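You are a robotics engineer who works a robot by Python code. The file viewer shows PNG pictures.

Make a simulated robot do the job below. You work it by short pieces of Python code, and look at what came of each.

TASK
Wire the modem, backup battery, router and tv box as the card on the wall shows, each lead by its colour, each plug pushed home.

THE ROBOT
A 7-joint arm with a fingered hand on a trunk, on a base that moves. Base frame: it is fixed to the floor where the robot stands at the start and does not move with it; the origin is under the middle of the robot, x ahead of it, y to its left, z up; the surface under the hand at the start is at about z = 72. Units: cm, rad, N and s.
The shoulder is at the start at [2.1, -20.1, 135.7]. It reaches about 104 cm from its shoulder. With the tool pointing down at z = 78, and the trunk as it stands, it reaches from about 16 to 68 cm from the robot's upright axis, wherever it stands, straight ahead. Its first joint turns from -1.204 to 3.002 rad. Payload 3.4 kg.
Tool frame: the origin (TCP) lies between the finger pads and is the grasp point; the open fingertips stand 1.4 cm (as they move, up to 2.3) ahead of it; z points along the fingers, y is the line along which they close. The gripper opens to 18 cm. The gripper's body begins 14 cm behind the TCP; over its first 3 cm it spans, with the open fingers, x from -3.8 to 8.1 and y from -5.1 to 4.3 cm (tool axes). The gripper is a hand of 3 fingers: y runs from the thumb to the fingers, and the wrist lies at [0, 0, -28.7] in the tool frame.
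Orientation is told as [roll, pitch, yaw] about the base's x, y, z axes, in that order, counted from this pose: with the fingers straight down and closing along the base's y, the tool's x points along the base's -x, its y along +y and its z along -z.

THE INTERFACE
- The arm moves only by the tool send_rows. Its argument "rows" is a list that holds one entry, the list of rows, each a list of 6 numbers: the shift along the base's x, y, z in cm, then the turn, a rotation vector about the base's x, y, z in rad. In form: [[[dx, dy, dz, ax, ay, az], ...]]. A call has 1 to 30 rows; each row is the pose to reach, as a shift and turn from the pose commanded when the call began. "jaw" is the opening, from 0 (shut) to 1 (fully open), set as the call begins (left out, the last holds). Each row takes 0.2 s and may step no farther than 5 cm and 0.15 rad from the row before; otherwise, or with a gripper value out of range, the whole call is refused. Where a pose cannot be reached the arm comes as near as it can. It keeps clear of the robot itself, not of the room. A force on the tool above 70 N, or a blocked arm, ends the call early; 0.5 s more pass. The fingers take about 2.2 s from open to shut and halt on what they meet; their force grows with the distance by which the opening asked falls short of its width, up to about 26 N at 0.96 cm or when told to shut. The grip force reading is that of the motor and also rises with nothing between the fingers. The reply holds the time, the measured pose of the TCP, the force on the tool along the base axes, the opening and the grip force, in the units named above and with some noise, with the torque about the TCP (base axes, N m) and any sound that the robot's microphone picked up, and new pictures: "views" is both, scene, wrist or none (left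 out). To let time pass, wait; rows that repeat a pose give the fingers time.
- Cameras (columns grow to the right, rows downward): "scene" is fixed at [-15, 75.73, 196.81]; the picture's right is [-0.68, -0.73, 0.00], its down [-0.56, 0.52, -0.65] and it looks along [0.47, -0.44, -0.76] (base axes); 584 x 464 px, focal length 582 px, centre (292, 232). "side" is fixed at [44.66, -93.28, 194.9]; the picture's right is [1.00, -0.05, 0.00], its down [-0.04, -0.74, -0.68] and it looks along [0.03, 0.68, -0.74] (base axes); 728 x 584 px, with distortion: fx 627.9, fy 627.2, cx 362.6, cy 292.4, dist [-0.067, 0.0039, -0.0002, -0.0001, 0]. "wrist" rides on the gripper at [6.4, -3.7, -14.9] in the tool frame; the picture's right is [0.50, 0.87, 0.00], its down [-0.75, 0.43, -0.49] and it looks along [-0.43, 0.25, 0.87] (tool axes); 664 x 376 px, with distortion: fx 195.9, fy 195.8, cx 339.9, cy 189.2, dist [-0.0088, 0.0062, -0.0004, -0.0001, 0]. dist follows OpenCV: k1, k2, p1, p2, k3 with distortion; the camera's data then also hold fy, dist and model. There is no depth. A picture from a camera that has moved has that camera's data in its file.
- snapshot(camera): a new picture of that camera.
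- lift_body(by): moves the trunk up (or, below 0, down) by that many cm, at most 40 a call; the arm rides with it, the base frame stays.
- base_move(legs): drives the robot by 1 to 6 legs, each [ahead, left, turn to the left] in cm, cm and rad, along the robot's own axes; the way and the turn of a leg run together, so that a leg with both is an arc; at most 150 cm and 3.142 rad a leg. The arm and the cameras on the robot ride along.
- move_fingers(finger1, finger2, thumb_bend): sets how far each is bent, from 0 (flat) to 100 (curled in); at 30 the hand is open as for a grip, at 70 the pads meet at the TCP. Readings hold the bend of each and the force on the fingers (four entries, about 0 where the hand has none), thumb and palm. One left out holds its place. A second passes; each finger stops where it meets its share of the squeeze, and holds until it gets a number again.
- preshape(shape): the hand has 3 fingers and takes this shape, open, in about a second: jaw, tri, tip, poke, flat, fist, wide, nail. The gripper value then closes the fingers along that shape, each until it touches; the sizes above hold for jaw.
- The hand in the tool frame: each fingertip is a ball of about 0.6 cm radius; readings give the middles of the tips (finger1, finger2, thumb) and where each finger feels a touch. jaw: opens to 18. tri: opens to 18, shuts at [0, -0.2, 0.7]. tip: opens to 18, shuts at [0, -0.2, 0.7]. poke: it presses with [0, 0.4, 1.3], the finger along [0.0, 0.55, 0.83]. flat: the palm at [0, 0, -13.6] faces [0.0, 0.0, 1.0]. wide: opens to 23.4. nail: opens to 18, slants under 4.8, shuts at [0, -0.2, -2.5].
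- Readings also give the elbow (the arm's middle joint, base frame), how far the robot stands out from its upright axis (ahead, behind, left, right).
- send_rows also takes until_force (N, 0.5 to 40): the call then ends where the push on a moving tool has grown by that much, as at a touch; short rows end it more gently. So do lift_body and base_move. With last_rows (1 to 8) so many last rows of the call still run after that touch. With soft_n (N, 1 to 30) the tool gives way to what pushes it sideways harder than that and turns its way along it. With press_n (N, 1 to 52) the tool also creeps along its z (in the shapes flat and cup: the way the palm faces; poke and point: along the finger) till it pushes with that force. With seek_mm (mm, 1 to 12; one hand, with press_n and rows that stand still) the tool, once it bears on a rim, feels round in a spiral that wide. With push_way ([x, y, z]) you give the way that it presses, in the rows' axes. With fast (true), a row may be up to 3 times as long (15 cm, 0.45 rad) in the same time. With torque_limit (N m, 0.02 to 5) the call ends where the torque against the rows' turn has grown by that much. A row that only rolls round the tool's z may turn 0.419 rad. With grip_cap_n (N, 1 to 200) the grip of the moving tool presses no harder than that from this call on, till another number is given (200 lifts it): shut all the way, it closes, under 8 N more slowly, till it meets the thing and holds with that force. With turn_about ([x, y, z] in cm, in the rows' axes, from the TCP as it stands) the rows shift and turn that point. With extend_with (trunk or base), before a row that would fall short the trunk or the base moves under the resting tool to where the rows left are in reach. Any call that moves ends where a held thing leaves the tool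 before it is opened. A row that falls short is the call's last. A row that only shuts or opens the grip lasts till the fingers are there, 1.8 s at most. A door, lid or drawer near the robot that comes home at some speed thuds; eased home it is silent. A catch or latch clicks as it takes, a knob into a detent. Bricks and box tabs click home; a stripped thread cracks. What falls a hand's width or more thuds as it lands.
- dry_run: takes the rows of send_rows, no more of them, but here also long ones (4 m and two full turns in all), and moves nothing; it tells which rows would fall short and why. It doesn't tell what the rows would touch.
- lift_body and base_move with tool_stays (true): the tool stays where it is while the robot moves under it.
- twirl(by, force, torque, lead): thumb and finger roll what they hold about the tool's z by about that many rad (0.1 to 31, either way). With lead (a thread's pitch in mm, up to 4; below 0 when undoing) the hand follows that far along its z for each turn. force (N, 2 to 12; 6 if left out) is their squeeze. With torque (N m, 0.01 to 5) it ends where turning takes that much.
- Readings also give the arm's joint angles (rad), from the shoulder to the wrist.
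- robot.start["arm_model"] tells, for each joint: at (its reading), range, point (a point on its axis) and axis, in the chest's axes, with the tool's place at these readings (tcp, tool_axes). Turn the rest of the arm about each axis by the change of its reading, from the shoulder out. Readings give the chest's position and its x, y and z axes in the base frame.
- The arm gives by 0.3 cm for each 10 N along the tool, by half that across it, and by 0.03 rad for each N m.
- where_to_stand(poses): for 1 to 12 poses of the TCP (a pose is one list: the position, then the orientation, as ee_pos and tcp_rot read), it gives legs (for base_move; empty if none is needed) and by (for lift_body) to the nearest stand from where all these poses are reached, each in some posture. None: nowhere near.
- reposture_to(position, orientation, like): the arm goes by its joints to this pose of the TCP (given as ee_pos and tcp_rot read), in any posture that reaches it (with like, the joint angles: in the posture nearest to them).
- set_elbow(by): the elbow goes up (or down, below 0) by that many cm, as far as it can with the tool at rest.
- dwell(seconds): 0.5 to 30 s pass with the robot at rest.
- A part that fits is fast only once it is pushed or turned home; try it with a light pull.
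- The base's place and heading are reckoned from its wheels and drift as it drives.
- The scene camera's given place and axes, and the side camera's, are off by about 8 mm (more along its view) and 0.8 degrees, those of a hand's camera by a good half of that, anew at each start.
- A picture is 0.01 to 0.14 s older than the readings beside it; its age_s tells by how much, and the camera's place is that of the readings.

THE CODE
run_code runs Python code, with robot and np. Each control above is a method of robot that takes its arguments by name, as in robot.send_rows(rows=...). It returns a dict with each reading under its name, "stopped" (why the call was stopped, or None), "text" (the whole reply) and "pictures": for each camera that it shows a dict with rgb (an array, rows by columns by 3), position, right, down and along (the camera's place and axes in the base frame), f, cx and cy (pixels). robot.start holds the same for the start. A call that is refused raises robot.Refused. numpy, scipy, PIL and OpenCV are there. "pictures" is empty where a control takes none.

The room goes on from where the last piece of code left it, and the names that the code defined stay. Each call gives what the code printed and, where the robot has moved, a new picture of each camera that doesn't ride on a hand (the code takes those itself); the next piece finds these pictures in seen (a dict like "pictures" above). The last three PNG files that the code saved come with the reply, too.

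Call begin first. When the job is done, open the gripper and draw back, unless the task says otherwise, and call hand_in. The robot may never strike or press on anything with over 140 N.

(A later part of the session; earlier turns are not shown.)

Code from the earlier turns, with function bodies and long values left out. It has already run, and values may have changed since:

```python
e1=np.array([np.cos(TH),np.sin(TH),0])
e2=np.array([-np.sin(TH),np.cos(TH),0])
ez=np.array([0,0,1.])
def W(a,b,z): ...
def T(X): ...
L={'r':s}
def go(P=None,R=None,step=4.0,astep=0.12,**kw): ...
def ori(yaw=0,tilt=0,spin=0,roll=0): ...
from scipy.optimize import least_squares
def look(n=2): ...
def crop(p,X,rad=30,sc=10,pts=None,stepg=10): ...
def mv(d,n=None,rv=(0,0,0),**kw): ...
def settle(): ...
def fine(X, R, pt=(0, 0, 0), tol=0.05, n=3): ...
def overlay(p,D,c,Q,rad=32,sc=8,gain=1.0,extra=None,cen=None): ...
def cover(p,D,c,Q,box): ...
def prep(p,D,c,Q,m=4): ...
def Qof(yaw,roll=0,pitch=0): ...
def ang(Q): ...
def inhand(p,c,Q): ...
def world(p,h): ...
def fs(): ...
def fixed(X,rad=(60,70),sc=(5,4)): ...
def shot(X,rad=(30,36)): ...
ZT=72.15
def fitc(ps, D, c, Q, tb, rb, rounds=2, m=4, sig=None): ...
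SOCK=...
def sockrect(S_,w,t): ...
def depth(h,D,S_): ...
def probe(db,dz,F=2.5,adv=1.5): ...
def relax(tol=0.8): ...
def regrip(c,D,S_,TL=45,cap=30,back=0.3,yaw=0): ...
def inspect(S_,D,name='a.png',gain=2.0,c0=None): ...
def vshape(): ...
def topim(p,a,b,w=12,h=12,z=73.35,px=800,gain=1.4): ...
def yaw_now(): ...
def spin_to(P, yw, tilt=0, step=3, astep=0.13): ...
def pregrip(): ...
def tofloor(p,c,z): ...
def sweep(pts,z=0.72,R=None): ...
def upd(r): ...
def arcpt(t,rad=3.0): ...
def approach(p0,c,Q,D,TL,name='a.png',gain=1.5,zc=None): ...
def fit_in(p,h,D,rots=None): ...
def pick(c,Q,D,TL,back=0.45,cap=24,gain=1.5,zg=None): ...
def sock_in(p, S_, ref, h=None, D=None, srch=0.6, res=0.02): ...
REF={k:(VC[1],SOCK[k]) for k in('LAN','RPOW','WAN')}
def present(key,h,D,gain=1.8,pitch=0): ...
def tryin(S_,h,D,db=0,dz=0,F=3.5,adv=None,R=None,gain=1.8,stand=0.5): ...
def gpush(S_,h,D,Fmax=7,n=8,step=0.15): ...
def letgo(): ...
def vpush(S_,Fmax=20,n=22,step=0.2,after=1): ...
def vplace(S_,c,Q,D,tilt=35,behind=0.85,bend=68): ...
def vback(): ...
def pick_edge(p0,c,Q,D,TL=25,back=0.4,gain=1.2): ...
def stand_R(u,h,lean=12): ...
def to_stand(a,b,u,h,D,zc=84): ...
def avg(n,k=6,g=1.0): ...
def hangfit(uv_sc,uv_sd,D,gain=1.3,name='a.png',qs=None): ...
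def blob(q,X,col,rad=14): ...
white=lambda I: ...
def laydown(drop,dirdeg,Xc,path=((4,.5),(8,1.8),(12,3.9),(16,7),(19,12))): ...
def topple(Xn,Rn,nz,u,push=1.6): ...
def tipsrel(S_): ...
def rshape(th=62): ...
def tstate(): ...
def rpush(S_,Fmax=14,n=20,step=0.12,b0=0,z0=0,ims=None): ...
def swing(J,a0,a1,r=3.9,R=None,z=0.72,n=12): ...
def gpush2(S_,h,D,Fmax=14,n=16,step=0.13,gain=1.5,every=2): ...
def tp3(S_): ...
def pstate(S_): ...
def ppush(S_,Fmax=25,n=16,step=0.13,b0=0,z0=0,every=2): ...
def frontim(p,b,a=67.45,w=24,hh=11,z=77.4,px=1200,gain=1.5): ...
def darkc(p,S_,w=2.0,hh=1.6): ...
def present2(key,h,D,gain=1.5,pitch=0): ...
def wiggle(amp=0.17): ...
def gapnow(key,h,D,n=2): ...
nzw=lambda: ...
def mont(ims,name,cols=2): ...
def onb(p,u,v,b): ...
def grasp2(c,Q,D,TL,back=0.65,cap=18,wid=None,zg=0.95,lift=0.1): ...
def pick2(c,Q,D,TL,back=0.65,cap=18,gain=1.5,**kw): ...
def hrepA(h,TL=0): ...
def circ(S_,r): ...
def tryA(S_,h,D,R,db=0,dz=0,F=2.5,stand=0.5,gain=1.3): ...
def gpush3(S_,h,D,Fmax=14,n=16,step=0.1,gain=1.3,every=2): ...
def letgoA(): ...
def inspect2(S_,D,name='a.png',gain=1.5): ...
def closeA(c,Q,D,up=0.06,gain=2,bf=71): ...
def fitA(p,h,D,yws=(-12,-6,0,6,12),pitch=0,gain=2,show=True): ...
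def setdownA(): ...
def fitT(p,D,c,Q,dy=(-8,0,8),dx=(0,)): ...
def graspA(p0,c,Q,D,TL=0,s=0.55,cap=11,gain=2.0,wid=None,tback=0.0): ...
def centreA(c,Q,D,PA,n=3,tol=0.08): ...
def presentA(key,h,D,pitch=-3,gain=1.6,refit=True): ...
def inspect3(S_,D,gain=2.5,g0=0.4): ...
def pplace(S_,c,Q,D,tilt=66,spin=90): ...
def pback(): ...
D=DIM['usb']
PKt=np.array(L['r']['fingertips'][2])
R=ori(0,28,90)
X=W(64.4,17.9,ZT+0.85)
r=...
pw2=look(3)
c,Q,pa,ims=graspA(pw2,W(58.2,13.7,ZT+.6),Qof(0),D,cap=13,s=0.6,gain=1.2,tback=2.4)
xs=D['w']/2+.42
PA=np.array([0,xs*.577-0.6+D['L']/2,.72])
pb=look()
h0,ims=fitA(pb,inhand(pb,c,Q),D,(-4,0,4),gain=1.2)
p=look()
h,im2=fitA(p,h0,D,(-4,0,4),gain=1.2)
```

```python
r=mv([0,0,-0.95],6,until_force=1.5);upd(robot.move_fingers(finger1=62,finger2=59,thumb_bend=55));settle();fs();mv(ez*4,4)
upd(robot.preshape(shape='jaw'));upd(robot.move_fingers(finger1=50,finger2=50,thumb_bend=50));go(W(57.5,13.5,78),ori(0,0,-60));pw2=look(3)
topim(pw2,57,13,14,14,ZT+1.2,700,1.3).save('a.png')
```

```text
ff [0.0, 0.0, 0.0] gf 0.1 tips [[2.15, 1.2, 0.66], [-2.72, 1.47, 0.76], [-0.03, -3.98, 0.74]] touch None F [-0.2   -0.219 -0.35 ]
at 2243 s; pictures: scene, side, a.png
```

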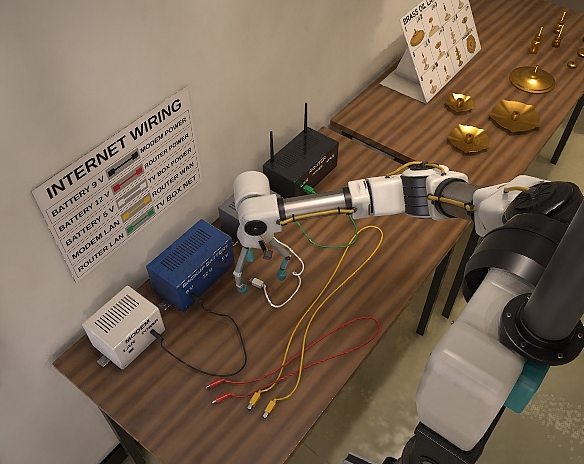

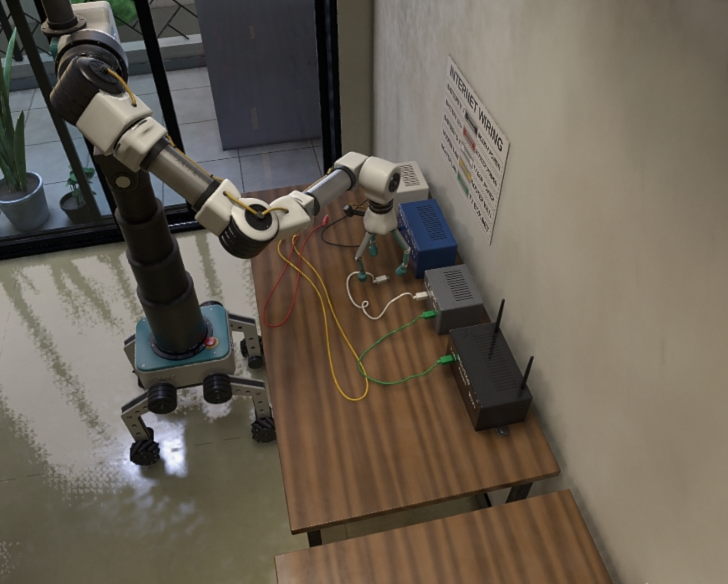

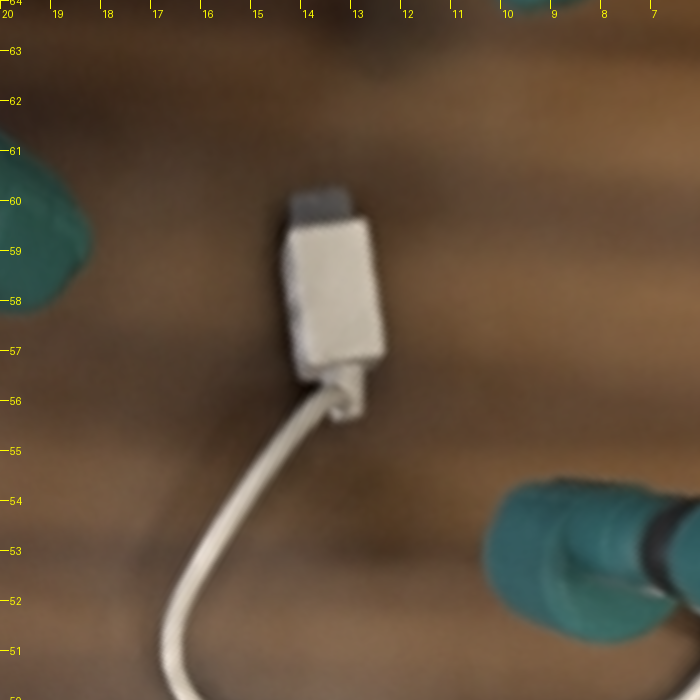

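```python
c,Q,pa,ims=graspA(pw2,W(58.2,13.3,ZT+.6),Qof(7),D,cap=13,s=0.6,gain=1.2,tback=2.4)
mv([0,0,0.3],1);c,Q,pa=centreA(c,Q,D,PA,n=1,tol=0.13)
upd(robot.move_fingers(finger1=70,finger2=70));settle();fs();print(L['r']['bend'])
pb=look();h0,ims=fitA(pb,inhand(pb,c,Q),D,(-4,0,4),gain=1.2);mont(ims,'a.png',4)
```

```text
turned -23 q7 0.609
ff [0.0, 0.0, 0.1] gf 0.1 tips [[1.87, 1.04, 0.66], [-2.09, 1.06, 0.74], [-0.01, -4.71, 0.71]] touch None F [-0.018  0.368  0.15 ]
in tool [0.08 1.58 1.15] dyaw 0.5 14.2
in tool [0.02 1.44 1.21] dyaw 0.2 13.4
touch at 0.57 [1.1, 0.0, 0.0, 0.0, 0.1, 0.0] [[1.87, 1.04, 0.66], [-1.82, 0.98, 0.73], [-0.01, -4.71, 0.71]]
in tool [0.041 1.494 0.694] wanted [0.    1.465 0.72 ] [7.569 0.    0.   ]
in tool [0.03 1.46 0.86] 14.5 table f 0.1
ff [8.0, 7.7, 0.1] gf 7.8 tips [[1.35, 0.81, 0.93], [-1.09, 0.64, 0.92], [-0.01, -4.71, 0.71]] touch [[0.9, 0.68, 0.92], [-0.73, 0.6, 0.95], None] F [-0.539  0.052  1.25 ]
[66.0, 67.0, 52.0]
14.54 [0.04 1.3  0.89] -1.7 | 14.6 [0.04 1.3  0.89] -1.7 | 14.61 [0.04 1.29 0.89] -1.7 | 
in hand c [0.035 1.303 0.888] yaw,pitch,roll [-1.705  0.     0.   ]
at 2268 s; pictures: scene, side, a.png
```

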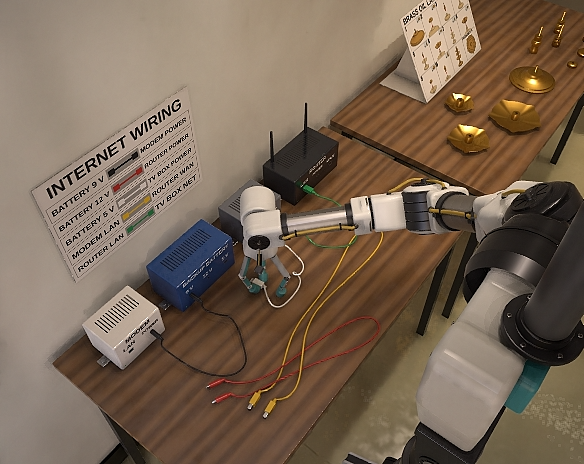

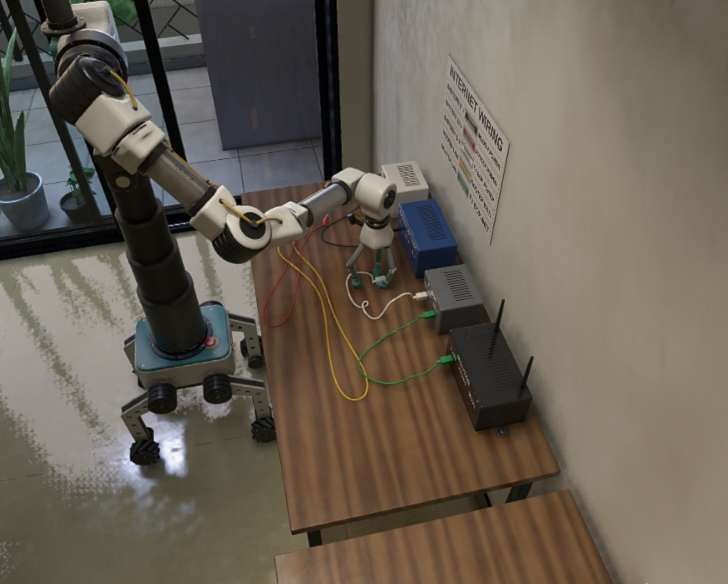

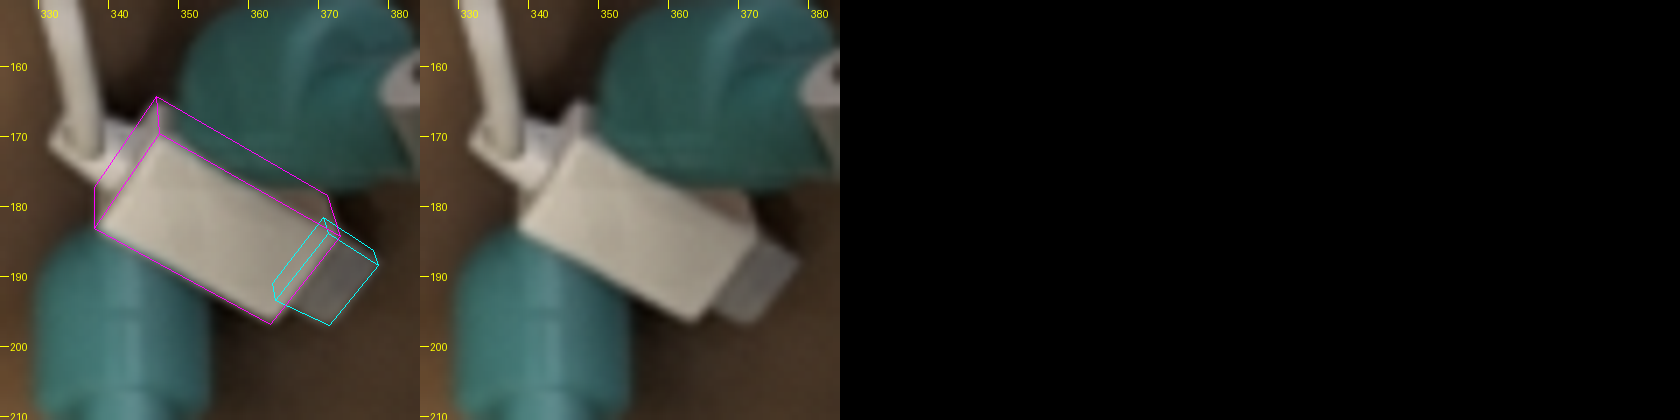

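```python
mv([0,0,0.5],2);upd(robot.move_fingers(thumb_bend=62));upd(robot.move_fingers(thumb_bend=67.2));p=look();fs();h,ims=fitA(p,h0,D,(-4,0,4),gain=1.2)
mv([0,0,2.5],3);key='5V';S_=SOCK[key]
h,R,S2,im2=presentA(key,h,D,pitch=-2,gain=1.3)
p=look(3);hf,e=fit_in(p,h,D);print('free fit',e,ang(world(p,hf)[1]))
qs,qd=avg('scene',8),avg('side',8);c,Q=world(p,h)
mont(ims[:1]+im2+[overlay(p,D,*world(p,hf),30,7,1.3),overlay(qs,D,c,Q,14,15,1.2,[sockrect(S2,1.3,.5)],S_-e1*2),overlay(qd,D,c,Q,14,15,1.3,[sockrect(S2,1.3,.5)],S_-e1*2)],'a.png',3)
```

```text
ff [6.4, 6.3, 0.0] gf 6.0 tips [[1.31, 0.86, 0.85], [-1.1, 0.75, 0.82], [0.0, -1.34, 0.83]] touch [[0.93, 0.89, 0.9], [-0.71, 0.75, 0.86], [0.11, -0.9, 0.89]] F [-0.009 -0.049 -0.15 ]
12.31 [0.01 1.46 0.89] -8.0 | 12.43 [0.01 1.46 0.89] -7.9 | 12.37 [0.01 1.45 0.89] -7.9 | 
in hand c [0.006 1.459 0.888] yaw,pitch,roll [-7.989  0.     0.   ]
11.96 [0.02 1.47 0.89] -8.0 | 11.98 [0.02 1.47 0.89] -7.9 | 11.97 [0.02 1.47 0.89] -7.9 | 
in hand c [0.02  1.466 0.888] yaw,pitch,roll [-7.989  0.    -0.   ]
arm clear: table 28.9 wall 16.2 elbow [ 28.288   0.976 112.506]
ff [6.4, 6.3, 0.1] gf 6.9 tips [[1.31, 0.86, 0.85], [-1.1, 0.75, 0.82], [0.0, -1.34, 0.83]] touch [[0.89, 0.86, 0.91], [-0.69, 0.71, 0.83], [0.12, -0.85, 0.94]] F [ 0.507  0.055 -0.43 ]
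socket seen off [ 0.   -0.02  0.1 ] 0.96 [0.    0.067 0.049] tilt 2.000000000000006
free fit 10.256043345506798 [-1.192  1.689  1.749]
at 2280 s; pictures: scene, side, a.png
```

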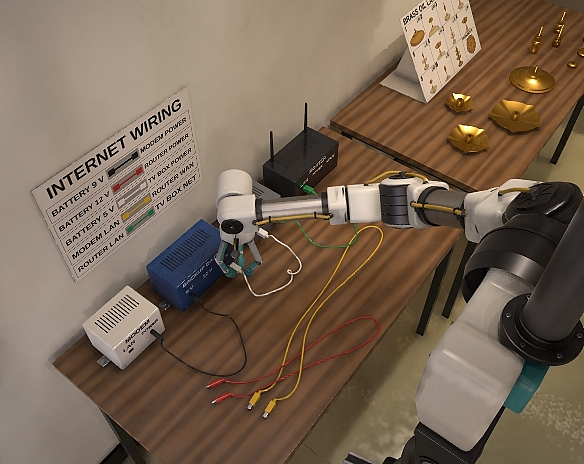

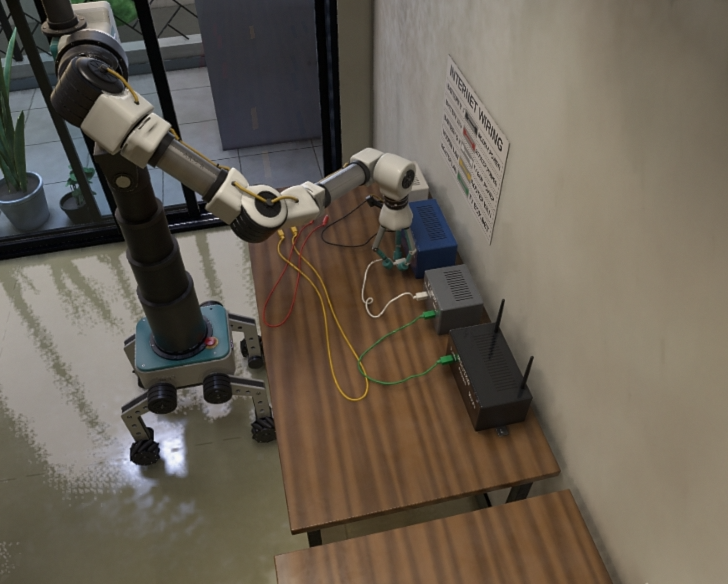

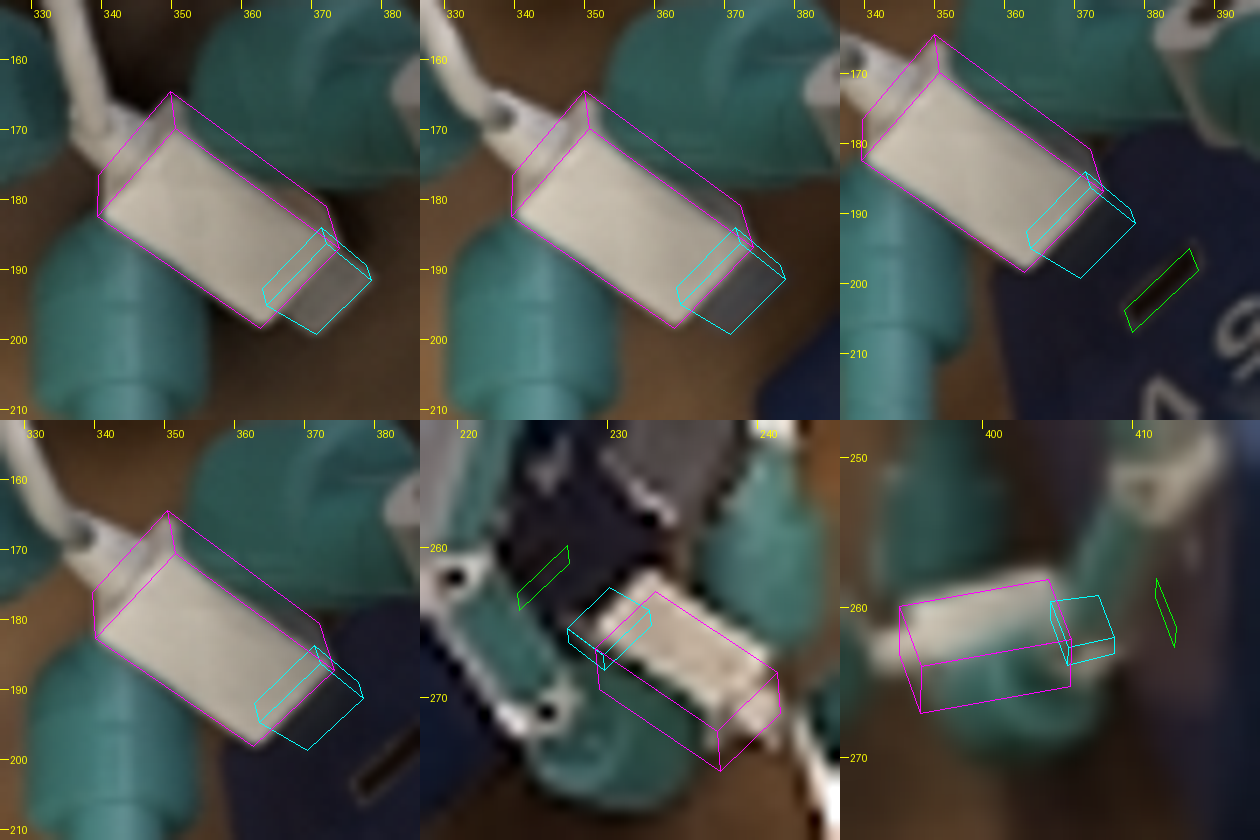

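```python
piv=np.array([0,0.8,0.89]);Qh=ori(0,0,-90).T@Qof(-8.5,0.5,2.5);h=(np.array([h[0][0],h[0][1],0.89+0.03]),Qh)
R=ori(4.5,5,-90);print('plug',ang(R@h[1]))
S2=S_+(S2-S_)*0.5+e2*0.03
def tryA(S_,h,D,R,db=0,dz=0,F=2.5,stand=0.5,gain=1.3):
    d,im=tryin(S_,h,D,db=db,dz=dz,F=F,R=R,stand=stand,gain=gain);p=look(3);fs()
    return [overlay(p,D,*world(p,h),24,9,gain,[circ(S_,.3) if D['round'] else sockrect(S_,D['nw']+.1,D['nt']+.1)],S_-e1*1.5),crop(dict(p,rgb=p['rgb']*gain*1.8),S_-e1*1.5,24,9)]
ims=tryA(S2,h,D,R,0,0.0,F=3);mont(ims,'a.png',3)
```

```text
plug [-4.    -2.445  1.239]
(0, 0.0) stopped nose [ 0.251 -0.096 -0.072] F [-2.928 -0.205 -0.75 ] [6.6, 5.9]
ff [6.6, 6.0, 0.0] gf 8.1 tips [[1.3, 0.9, 0.94], [-1.0, 0.64, 0.86], [0.0, -1.31, 0.67]] touch [[0.98, 0.95, 0.9], [-0.65, 0.75, 0.9], [0.11, -0.9, 0.86]] F [-2.962  0.42  -1.12 ]
at 2287 s; pictures: scene, side, a.png
```

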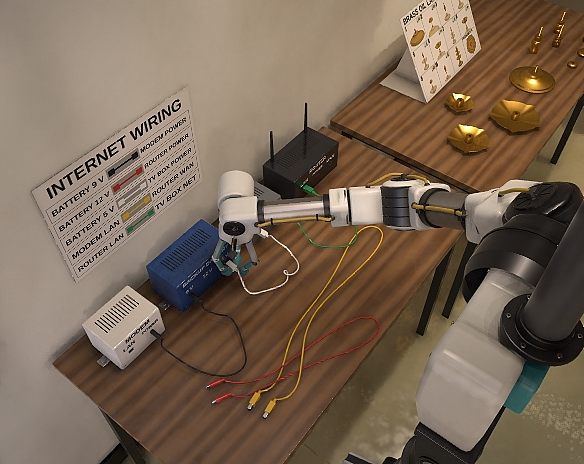

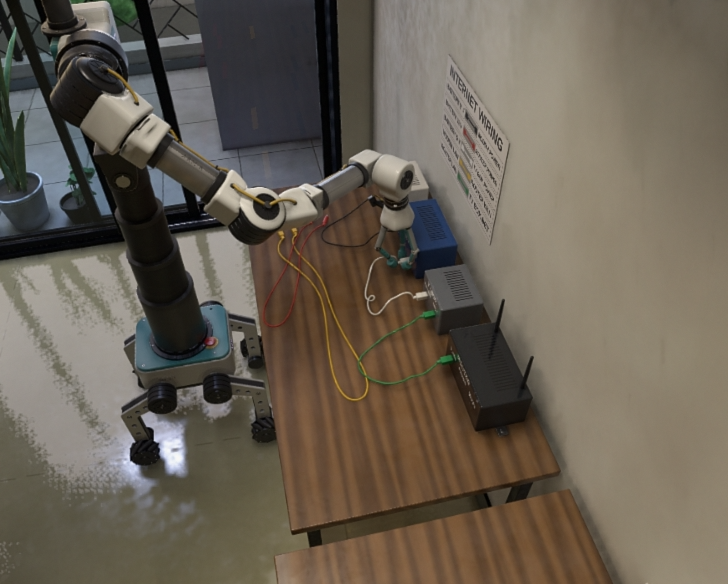

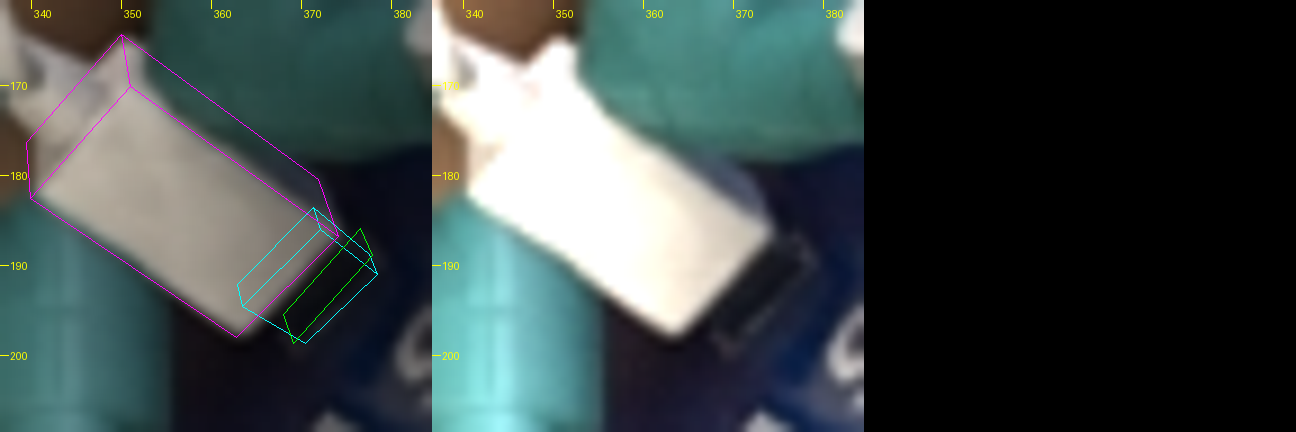

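```python
ims=gpush3(S2,h,D,Fmax=14,n=14,gain=2.0);fs();p=look(3);mont(ims+[crop(dict(p,rgb=p['rgb']*2.4),S_-e1*2,30,6)],'a.png',5)
```

```text
nose [ 0.26 -0.07 -0.07] F [-3.3  0.1 -0.5] ff [6.5, 6.1] 3.3 [65.0, 67.0, 67.0] None
nose [ 0.36 -0.02 -0.16] F [-5.3 -0.2 -0.5] ff [6.4, 6.0] 3.7 [65.0, 67.0, 67.0] None
nose [ 0.32  0.06 -0.13] F [-5.8  0.1 -0.7] ff [6.2, 5.9] 3.8 [65.0, 67.0, 68.0] None
nose [ 0.42  0.08 -0.18] F [-6.6  0.2 -1.3] ff [6.3, 5.8] 3.9 [65.0, 67.0, 68.0] None
nose [ 0.47  0.04 -0.25] F [-6.9  0.1 -1. ] ff [6.9, 5.7] 3.5 [65.0, 68.0, 68.0] None
nose [ 0.51  0.06 -0.24] F [-7.5 -1.  -1. ] ff [6.6, 5.7] 3.3 [65.0, 68.0, 68.0] None
nose [ 0.75  0.1  -0.37] F [-8.3 -0.6 -0.5] ff [6.8, 5.8] 3.0 [65.0, 68.0, 68.0] None
nose [ 0.72  0.01 -0.28] F [-8.1  0.5 -0.8] ff [7.4, 5.6] 3.0 [65.0, 69.0, 68.0] None
nose [ 0.77 -0.01 -0.29] F [-8.1  1.  -0.1] ff [7.5, 5.6] 2.9 [65.0, 69.0, 68.0] None
nose [ 0.87 -0.01 -0.41] F [-9.1 -0.   0.1] ff [7.3, 5.7] 3.2 [65.0, 69.0, 68.0] None
nose [ 0.99  0.02 -0.51] F [-10.6  -0.3   0.5] ff [7.3, 5.9] 4.1 [65.0, 69.0, 68.0] None
nose [ 0.96 -0.02 -0.4 ] F [-11.4  -0.5  -0. ] ff [6.9, 6.0] 4.3 [65.0, 69.0, 68.0] None
nose [ 1.11 -0.08 -0.49] F [-11.2  -0.9  -0.1] ff [6.7, 6.1] 4.6 [65.0, 69.0, 68.0] None
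nose [ 1.23  0.09 -0.48] F [-10.4  -0.1  -0.5] ff [6.8, 6.3] 3.7 [66.0, 69.0, 67.0] None
ff [6.8, 6.3, 0.1] gf 8.9 tips [[1.48, 0.46, 0.84], [-0.93, 0.06, 0.79], [0.09, -1.41, 0.7]] touch [[1.06, 0.46, 0.84], [-0.48, 0.04, 0.82], [0.26, -1.08, 0.9]] F [-10.282  -0.071   0.24 ]
at 2309 s; pictures: scene, side, a.png
```

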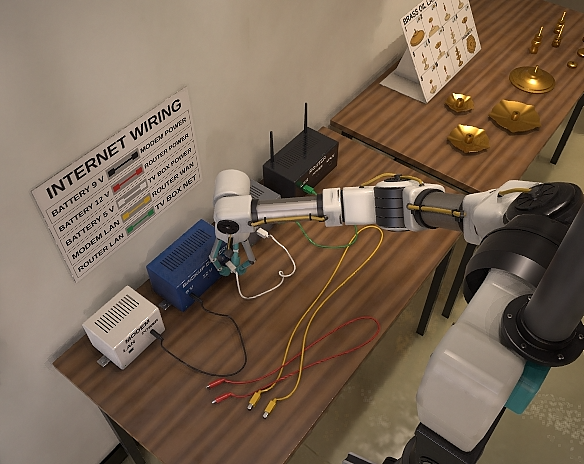

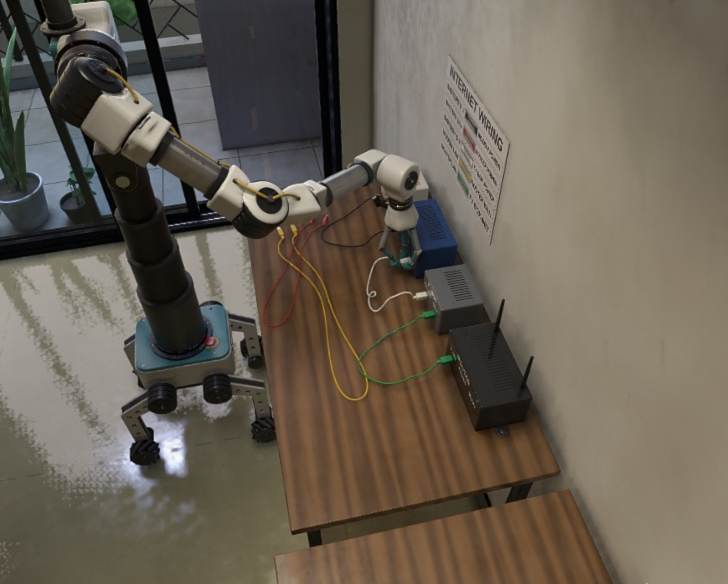

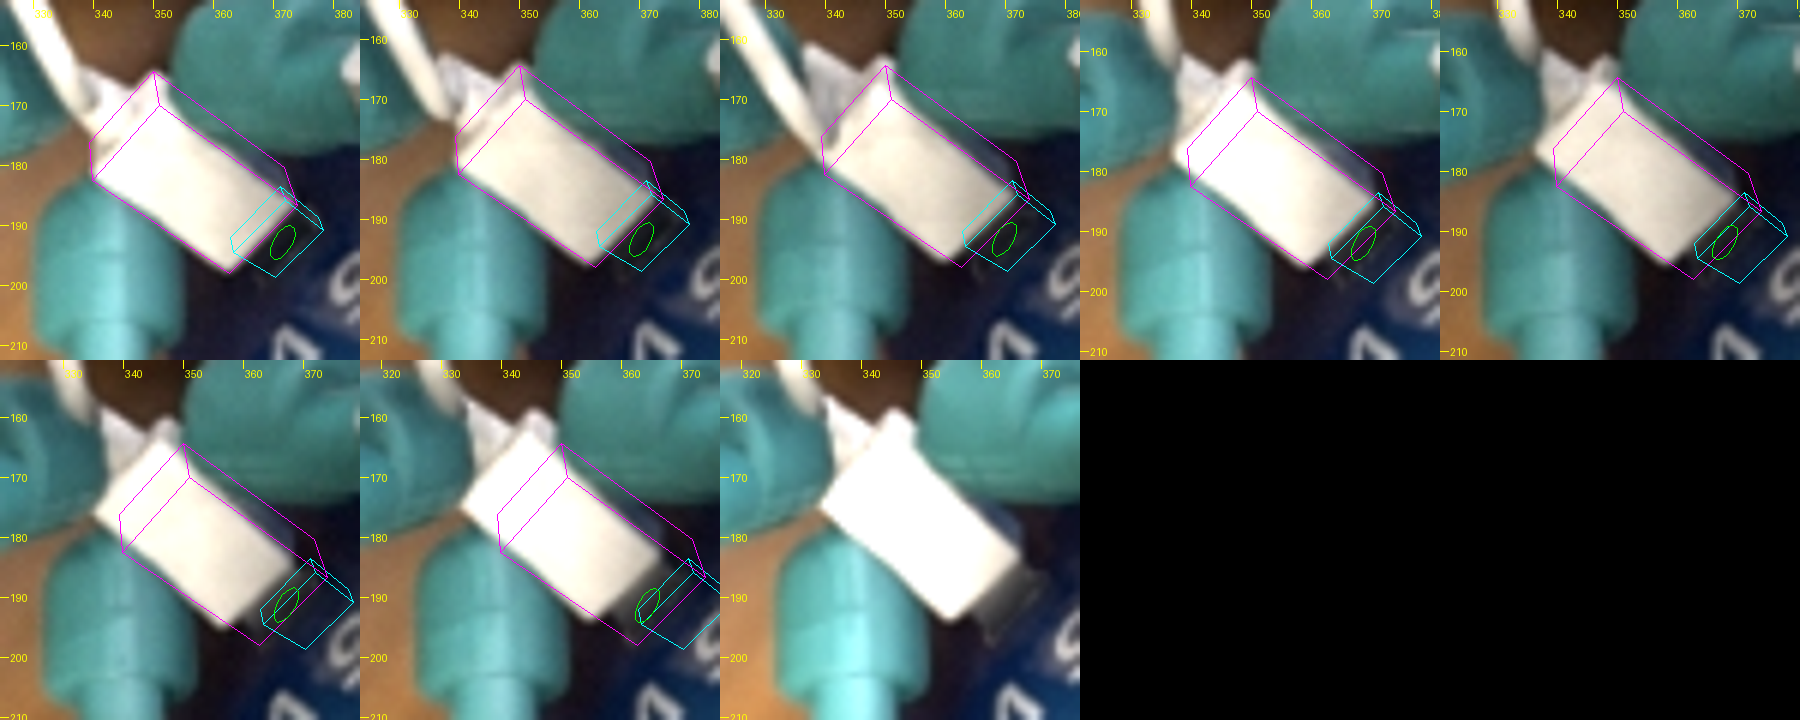

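```python
def fitS(p,S_,D,c0,Q0,gain=1.3):
    # plug with its nose at the socket: free are depth, yaw, pitch (about the socket's mouth)
    S3,sc_=sock_in(p,S_,REF[key],(inhand(p,c0,Q0)),D);Df=dict(D,nl=0.02);best_=[]
    def pose(x):
        Q=Qof(x[1],0,x[2]);return S3-Q[:,0]*(D['L']/2+x[0]),Q
    for g0 in (0.4,0.7):
      for pt in (-8,0):
        x=np.array([g0,ang(Q0)[0],pt])
        for rd in range(2):
            c,Q=pose(x);box,_,mask,Bg,I=prep(p,Df,c,Q,4)
            def res(x):
                c,Q=pose(x);C=np.array([k[mask] for k in cover(p,Df,c,Q,box)]).T;A_=np.c_[C,Bg*(1-C.sum(1))[:,None]]
                co=np.linalg.solve(A_.T@A_+1e-3*np.eye(A_.shape[1]),A_.T@I);return (A_@co-I).ravel()/15
            hs=np.array([.03,1.2,1.2]);jac=lambda x:np.array([(res(x+np.eye(3)[i]*hs[i])-res(x-np.eye(3)[i]*hs[i]))/(2*hs[i]) for i in range(3)]).T
            o=least_squares(res,x,jac,x_scale=hs*5,max_nfev=15,loss='soft_l1');x=o.x
        best_.append((np.sqrt((o.fun**2).mean())*15,x))
    e,x=min(best_,key=lambda k:k[0]);c,Q=pose(x);print('gap %.2f yaw %.1f pitch %.1f e %.1f'%(*x,e),'sock',np.round(T(S3-S_),2),round(sc_,2))
    return x,c,Q,overlay(p,D,c,Q,28,7,gain,[sockrect(S3,D['nw']+.1,D['nt']+.1)],S_-e1*2)
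c0=S_-e1*2.05;x,c,Q,im=fitS(p,S_,D,c0,Qof(-9));ims=[im]
mv(-e1*0.45,2);r=upd(robot.dwell(seconds=.5));print(T(r['mean force']))
mv(ez*0.45-e2*0.3,4);r=upd(robot.dwell(seconds=.5));print(T(r['mean force']),depth(h,D,S2));fs()
p=look(3);x,c,Q,im=fitS(p,S_,D,c0,Qof(-3));ims.append(im)
mont(ims+[crop(dict(p,rgb=p['rgb']*2.4),S_-e1*2,28,7)]+fixed(S_-e1*2,(14,14),(14,14)),'a.png',5)
```

```text
gap 0.71 yaw -10.2 pitch -12.5 e 13.7 sock [-0.    0.1   0.22] 0.85
[-6.781  0.928 -0.87 ]
[-5.264  1.488 -1.57 ] [ 1.013 -0.218 -0.023]
ff [7.6, 5.0, 0.1] gf 8.1 tips [[1.53, 0.61, 0.94], [-0.8, 0.31, 0.82], [0.01, -1.27, 0.71]] touch [[1.14, 0.65, 1.02], [-0.43, 0.34, 0.84], [0.3, -1.05, 0.84]] F [-5.264  1.488 -1.57 ]
gap 1.03 yaw -12.5 pitch 14.8 e 13.0 sock [0.   0.   0.16] 0.87
at 2313 s; pictures: scene, side, a.png
```

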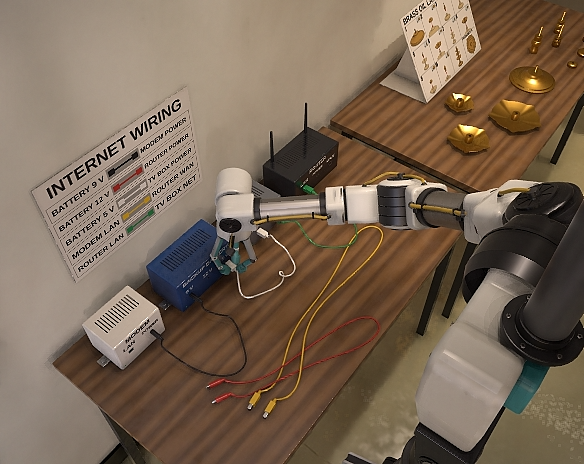

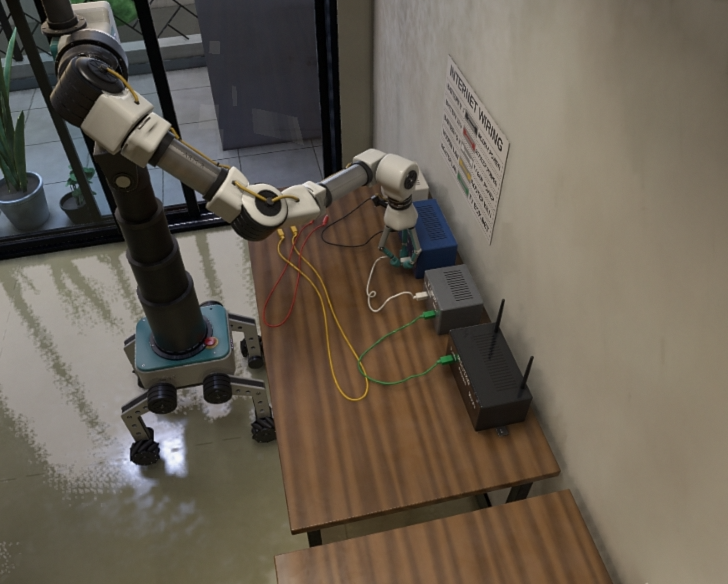

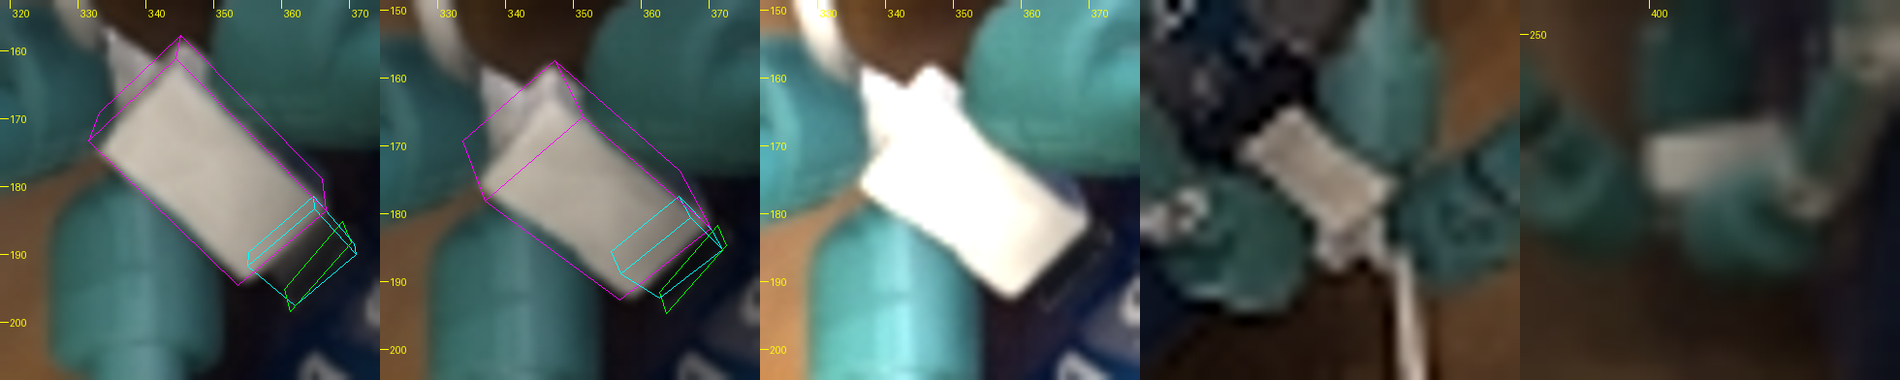

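```python
upd(robot.move_fingers(thumb_bend=62));r=settle();fs();ims=[]
def yawS(p):
    c,Q,e=fitc([p],dict(D,nl=0.02),S_-e1*2.0,Qof(-5),[e1,e2],[ez]);res=[(e,c,Q)]
    for y in (-12,2): c,Q,e=fitc([p],dict(D,nl=0.02),S_-e1*2.0,Qof(y),[e1,e2],[ez]);res.append((e,c,Q))
    e,c,Q=min(res,key=lambda k:k[0]);print('c',np.round(T(c-S_),2),'yaw',round(ang(Q)[0],1),round(e,1));return c,Q,overlay(p,D,c,Q,28,7,1.5,[sockrect(S_,1.3,.55)],S_-e1*2)
for k in range(3):
    p=look(3);c,Q,im=yawS(p);ims.append(im);y=ang(Q)[0];F=T(L['r']['mean force']);print(F,L['r']['finger forces'][:2],L['r']['fingertips'][:2])
    if abs(y)<2.5: break
    mv(e2*np.clip(2.6*np.radians(y),-.35,.35)+e1*(0.1 if -F[0]<2.5 else 0),3)
p=look(3);mont(ims+[crop(dict(p,rgb=p['rgb']*2.4),S_-e1*2,28,7)]+fixed(S_-e1*2,(14,14),(14,14)),'a.png',3)
```

```text
ff [6.4, 5.8, 0.0] gf 5.5 tips [[1.53, 0.61, 0.94], [-0.8, 0.31, 0.82], [-0.06, -2.58, 0.73]] touch [[1.23, 0.58, 1.0], [-0.46, 0.3, 0.82], None] F [-3.588  1.259 -0.75 ]
c [-1.88  0.23  0.  ] yaw -4.9 17.1
[-3.95   1.159 -0.76 ] [6.2, 5.8] [[1.53, 0.61, 0.94], [-0.8, 0.31, 0.82]]
c [-1.86  0.09  0.  ] yaw -2.7 15.8
[-3.766  1.402 -0.66 ] [6.7, 5.5] [[1.68, 0.45, 1.01], [-0.73, 0.28, 0.72]]
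c [-1.86  0.03  0.  ] yaw -0.1 16.1
[-3.784  1.009 -0.74 ] [6.6, 5.5] [[1.68, 0.45, 1.01], [-0.73, 0.28, 0.72]]
at 2321 s; pictures: scene, side, a.png
```

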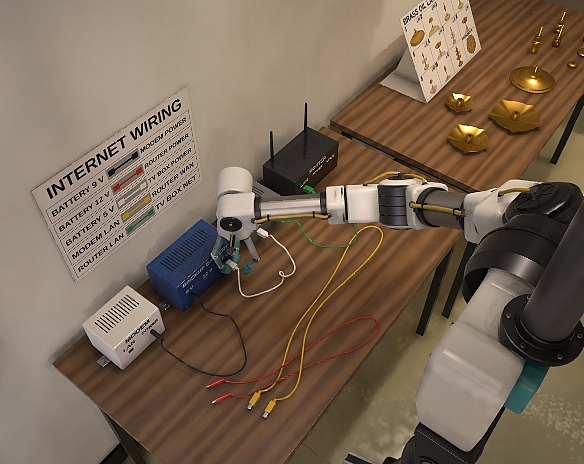

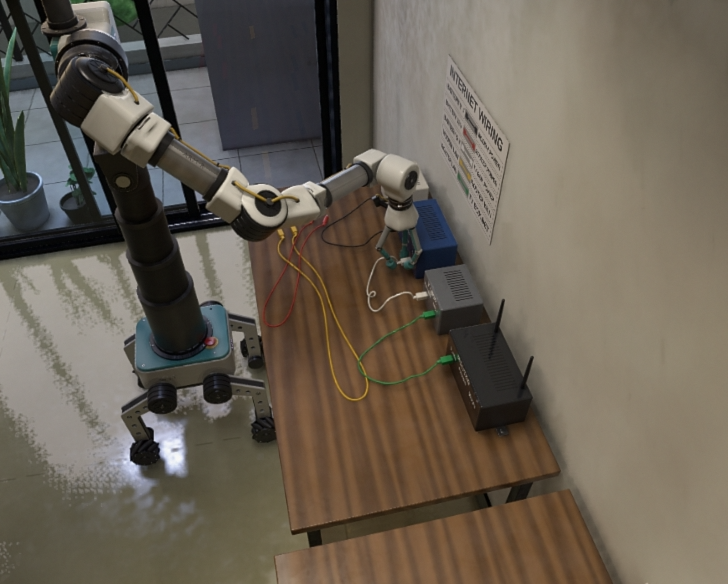

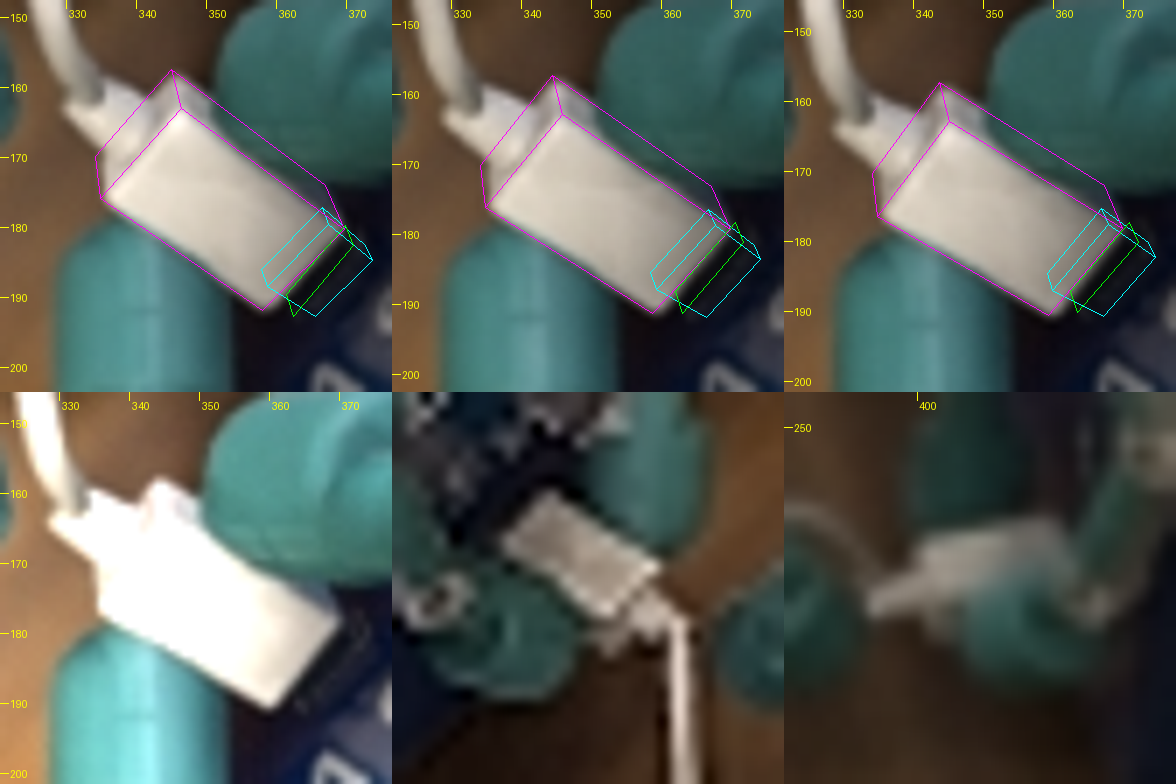

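```python
L['heard']=None;ims=[]
def kn(r): return any(t is not None and t[2]<-0.8 for t in (r.get('touch') or []))
for k in range(8):
    r=mv(e1*0.1,1)
    if not kn(r): r=upd(robot.dwell(seconds=0.5))
    if kn(r): print('KNUCKLE',r['touch']);mv(-e1*0.5,1);settle();break
    F=T(r['mean force']);print(np.round(F,1),r['finger forces'][:2],r['bend'],r['fingertips'][:2],L['heard'])
    if k%2: p=look(2);c,Q,im=yawS(p);ims.append(im)
    if -F[0]>8.5 or L['heard']: break
relax(0.8);p=look(2);c,Q,im=yawS(p);ims.append(im)
for k in range(2):
    mv(-e1*0.1,1);r=upd(robot.dwell(seconds=0.7));print('pull',np.round(T(r['mean force']),1))
p=look(2);c,Q,im=yawS(p);ims.append(im)
mont(ims,'a.png',5)
```

```text
[-4.2  1.4 -0.6] [6.6, 5.3] [65.0, 69.0, 61.0] [[1.68, 0.45, 1.01], [-0.73, 0.28, 0.72]] None
[-4.6  0.7 -0.8] [6.7, 5.3] [65.0, 69.0, 61.0] [[1.8, 0.41, 0.96], [-0.73, 0.28, 0.72]] None
c [-1.94 -0.04  0.  ] yaw 2.7 17.4
[-6.2  0.8 -0.4] [6.9, 5.5] [65.0, 69.0, 61.0] [[1.76, 0.41, 0.89], [-0.61, 0.18, 0.87]] None
[-6.9  0.8 -0.1] [7.0, 5.6] [65.0, 69.0, 61.0] [[1.76, 0.25, 0.84], [-0.61, 0.18, 0.87]] None
c [-1.81 -0.09  0.  ] yaw 3.7 16.4
[-7.7  0.9 -0. ] [6.8, 5.7] [66.0, 70.0, 61.0] [[1.71, 0.13, 0.89], [-0.78, 0.13, 0.81]] None
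[-8.2  0.3  0.4] [7.0, 5.9] [66.0, 70.0, 61.0] [[1.71, 0.13, 0.89], [-0.85, 0.02, 0.78]] None
c [-1.83 -0.09  0.  ] yaw 3.9 16.6
[-8.   0.4 -0.2] [6.7, 5.8] [66.0, 70.0, 61.0] [[1.61, 0.18, 0.94], [-0.85, 0.02, 0.78]] None
[-8.4  1.  -0.1] [7.1, 6.4] [66.0, 70.0, 61.0] [[1.72, 0.29, 0.86], [-0.75, 0.08, 0.71]] None
c [-1.75 -0.1   0.  ] yaw 4.4 17.4
relaxed [-0.641  0.811  0.09 ]
c [-1.84 -0.03  0.  ] yaw 1.4 17.7
pull [ 0.2  0.2 -0.8]
pull [ 1.3  0.5 -0.8]
c [-1.89 -0.03  0.  ] yaw 1.1 16.0
at 2345 s; pictures: scene, side, a.png
```

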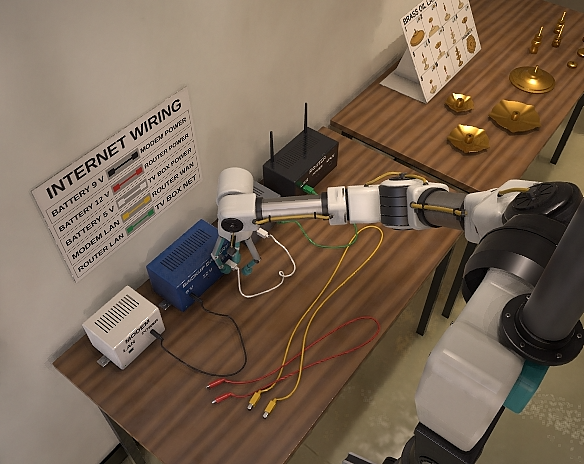

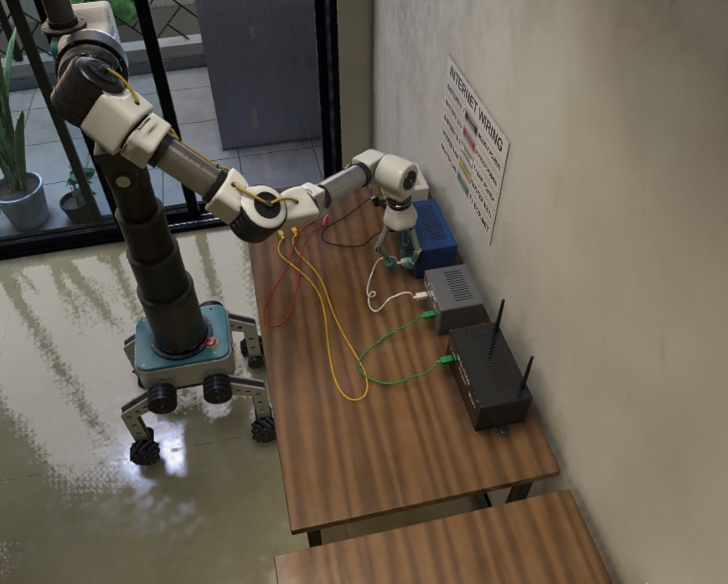

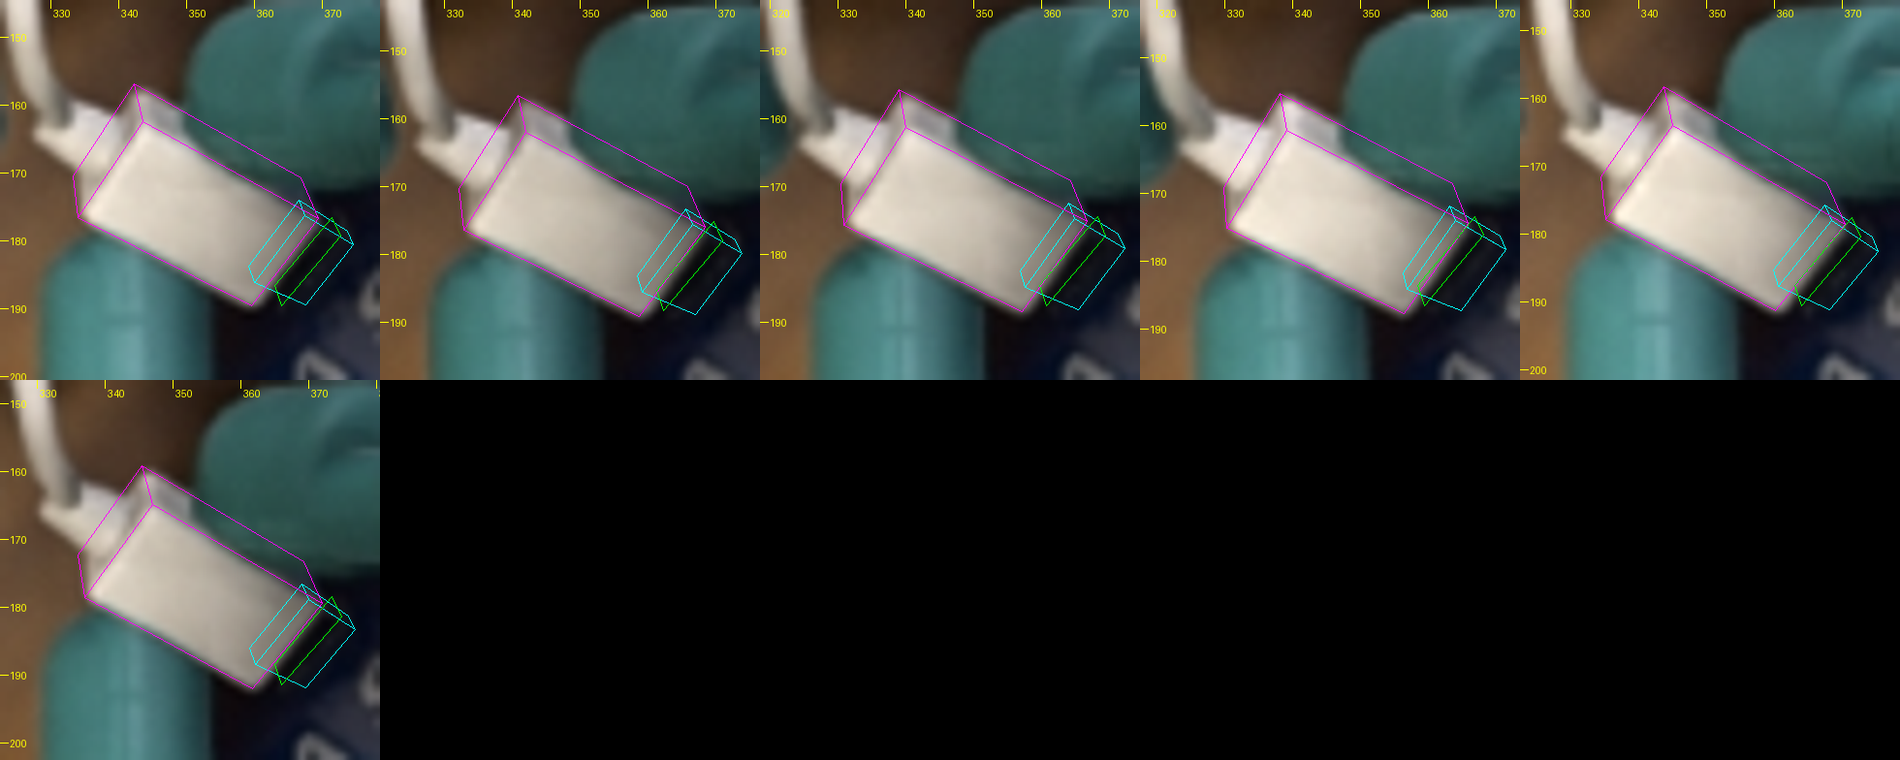

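```python
for k in range(5):
    r=mv(e1*0.12,1);F=T(upd(robot.dwell(seconds=0.5))['mean force'])
    if -F[0]>3: break
upd(robot.move_fingers(thumb_bend=52));relax(1.0);b=L['r']['bend'];print(b)
upd(robot.move_fingers(finger1=b[0]-2,finger2=b[1]-3));settle();fs();p=look(2);ims=[crop(p,S_-e1*3,50,4)]
mv(ez*1.4-e1*0.1,4);p=look(2);ims+=[crop(p,S_-e1*3,50,4)];mv(ez*2.0-e1*0.6,4);mv(W(-2,0,2.5),3)
upd(robot.move_fingers(finger1=54,finger2=54,thumb_bend=54));mont(ims,'b.png')
c,Q,ps=inspect3(S_,D,gain=1.3,g0=0.55)
```

```text
relaxed [-0.547  0.592  0.18 ]
[65.0, 69.0, 53.0]
ff [0.0, 0.0, 0.0] gf 0.0 tips [[1.91, 1.14, 0.7], [-1.31, 0.81, 0.66], [-0.06, -4.71, 0.71]] touch None F [0.247 0.018 0.15 ]
[-1.825 -0.062 -0.045] [ 1.695 -2.304 -0.034] 12.318953137094633 front [-0.452 -0.022  0.01 ]
at 2373 s; pictures: scene, side, b.png, a.png
```

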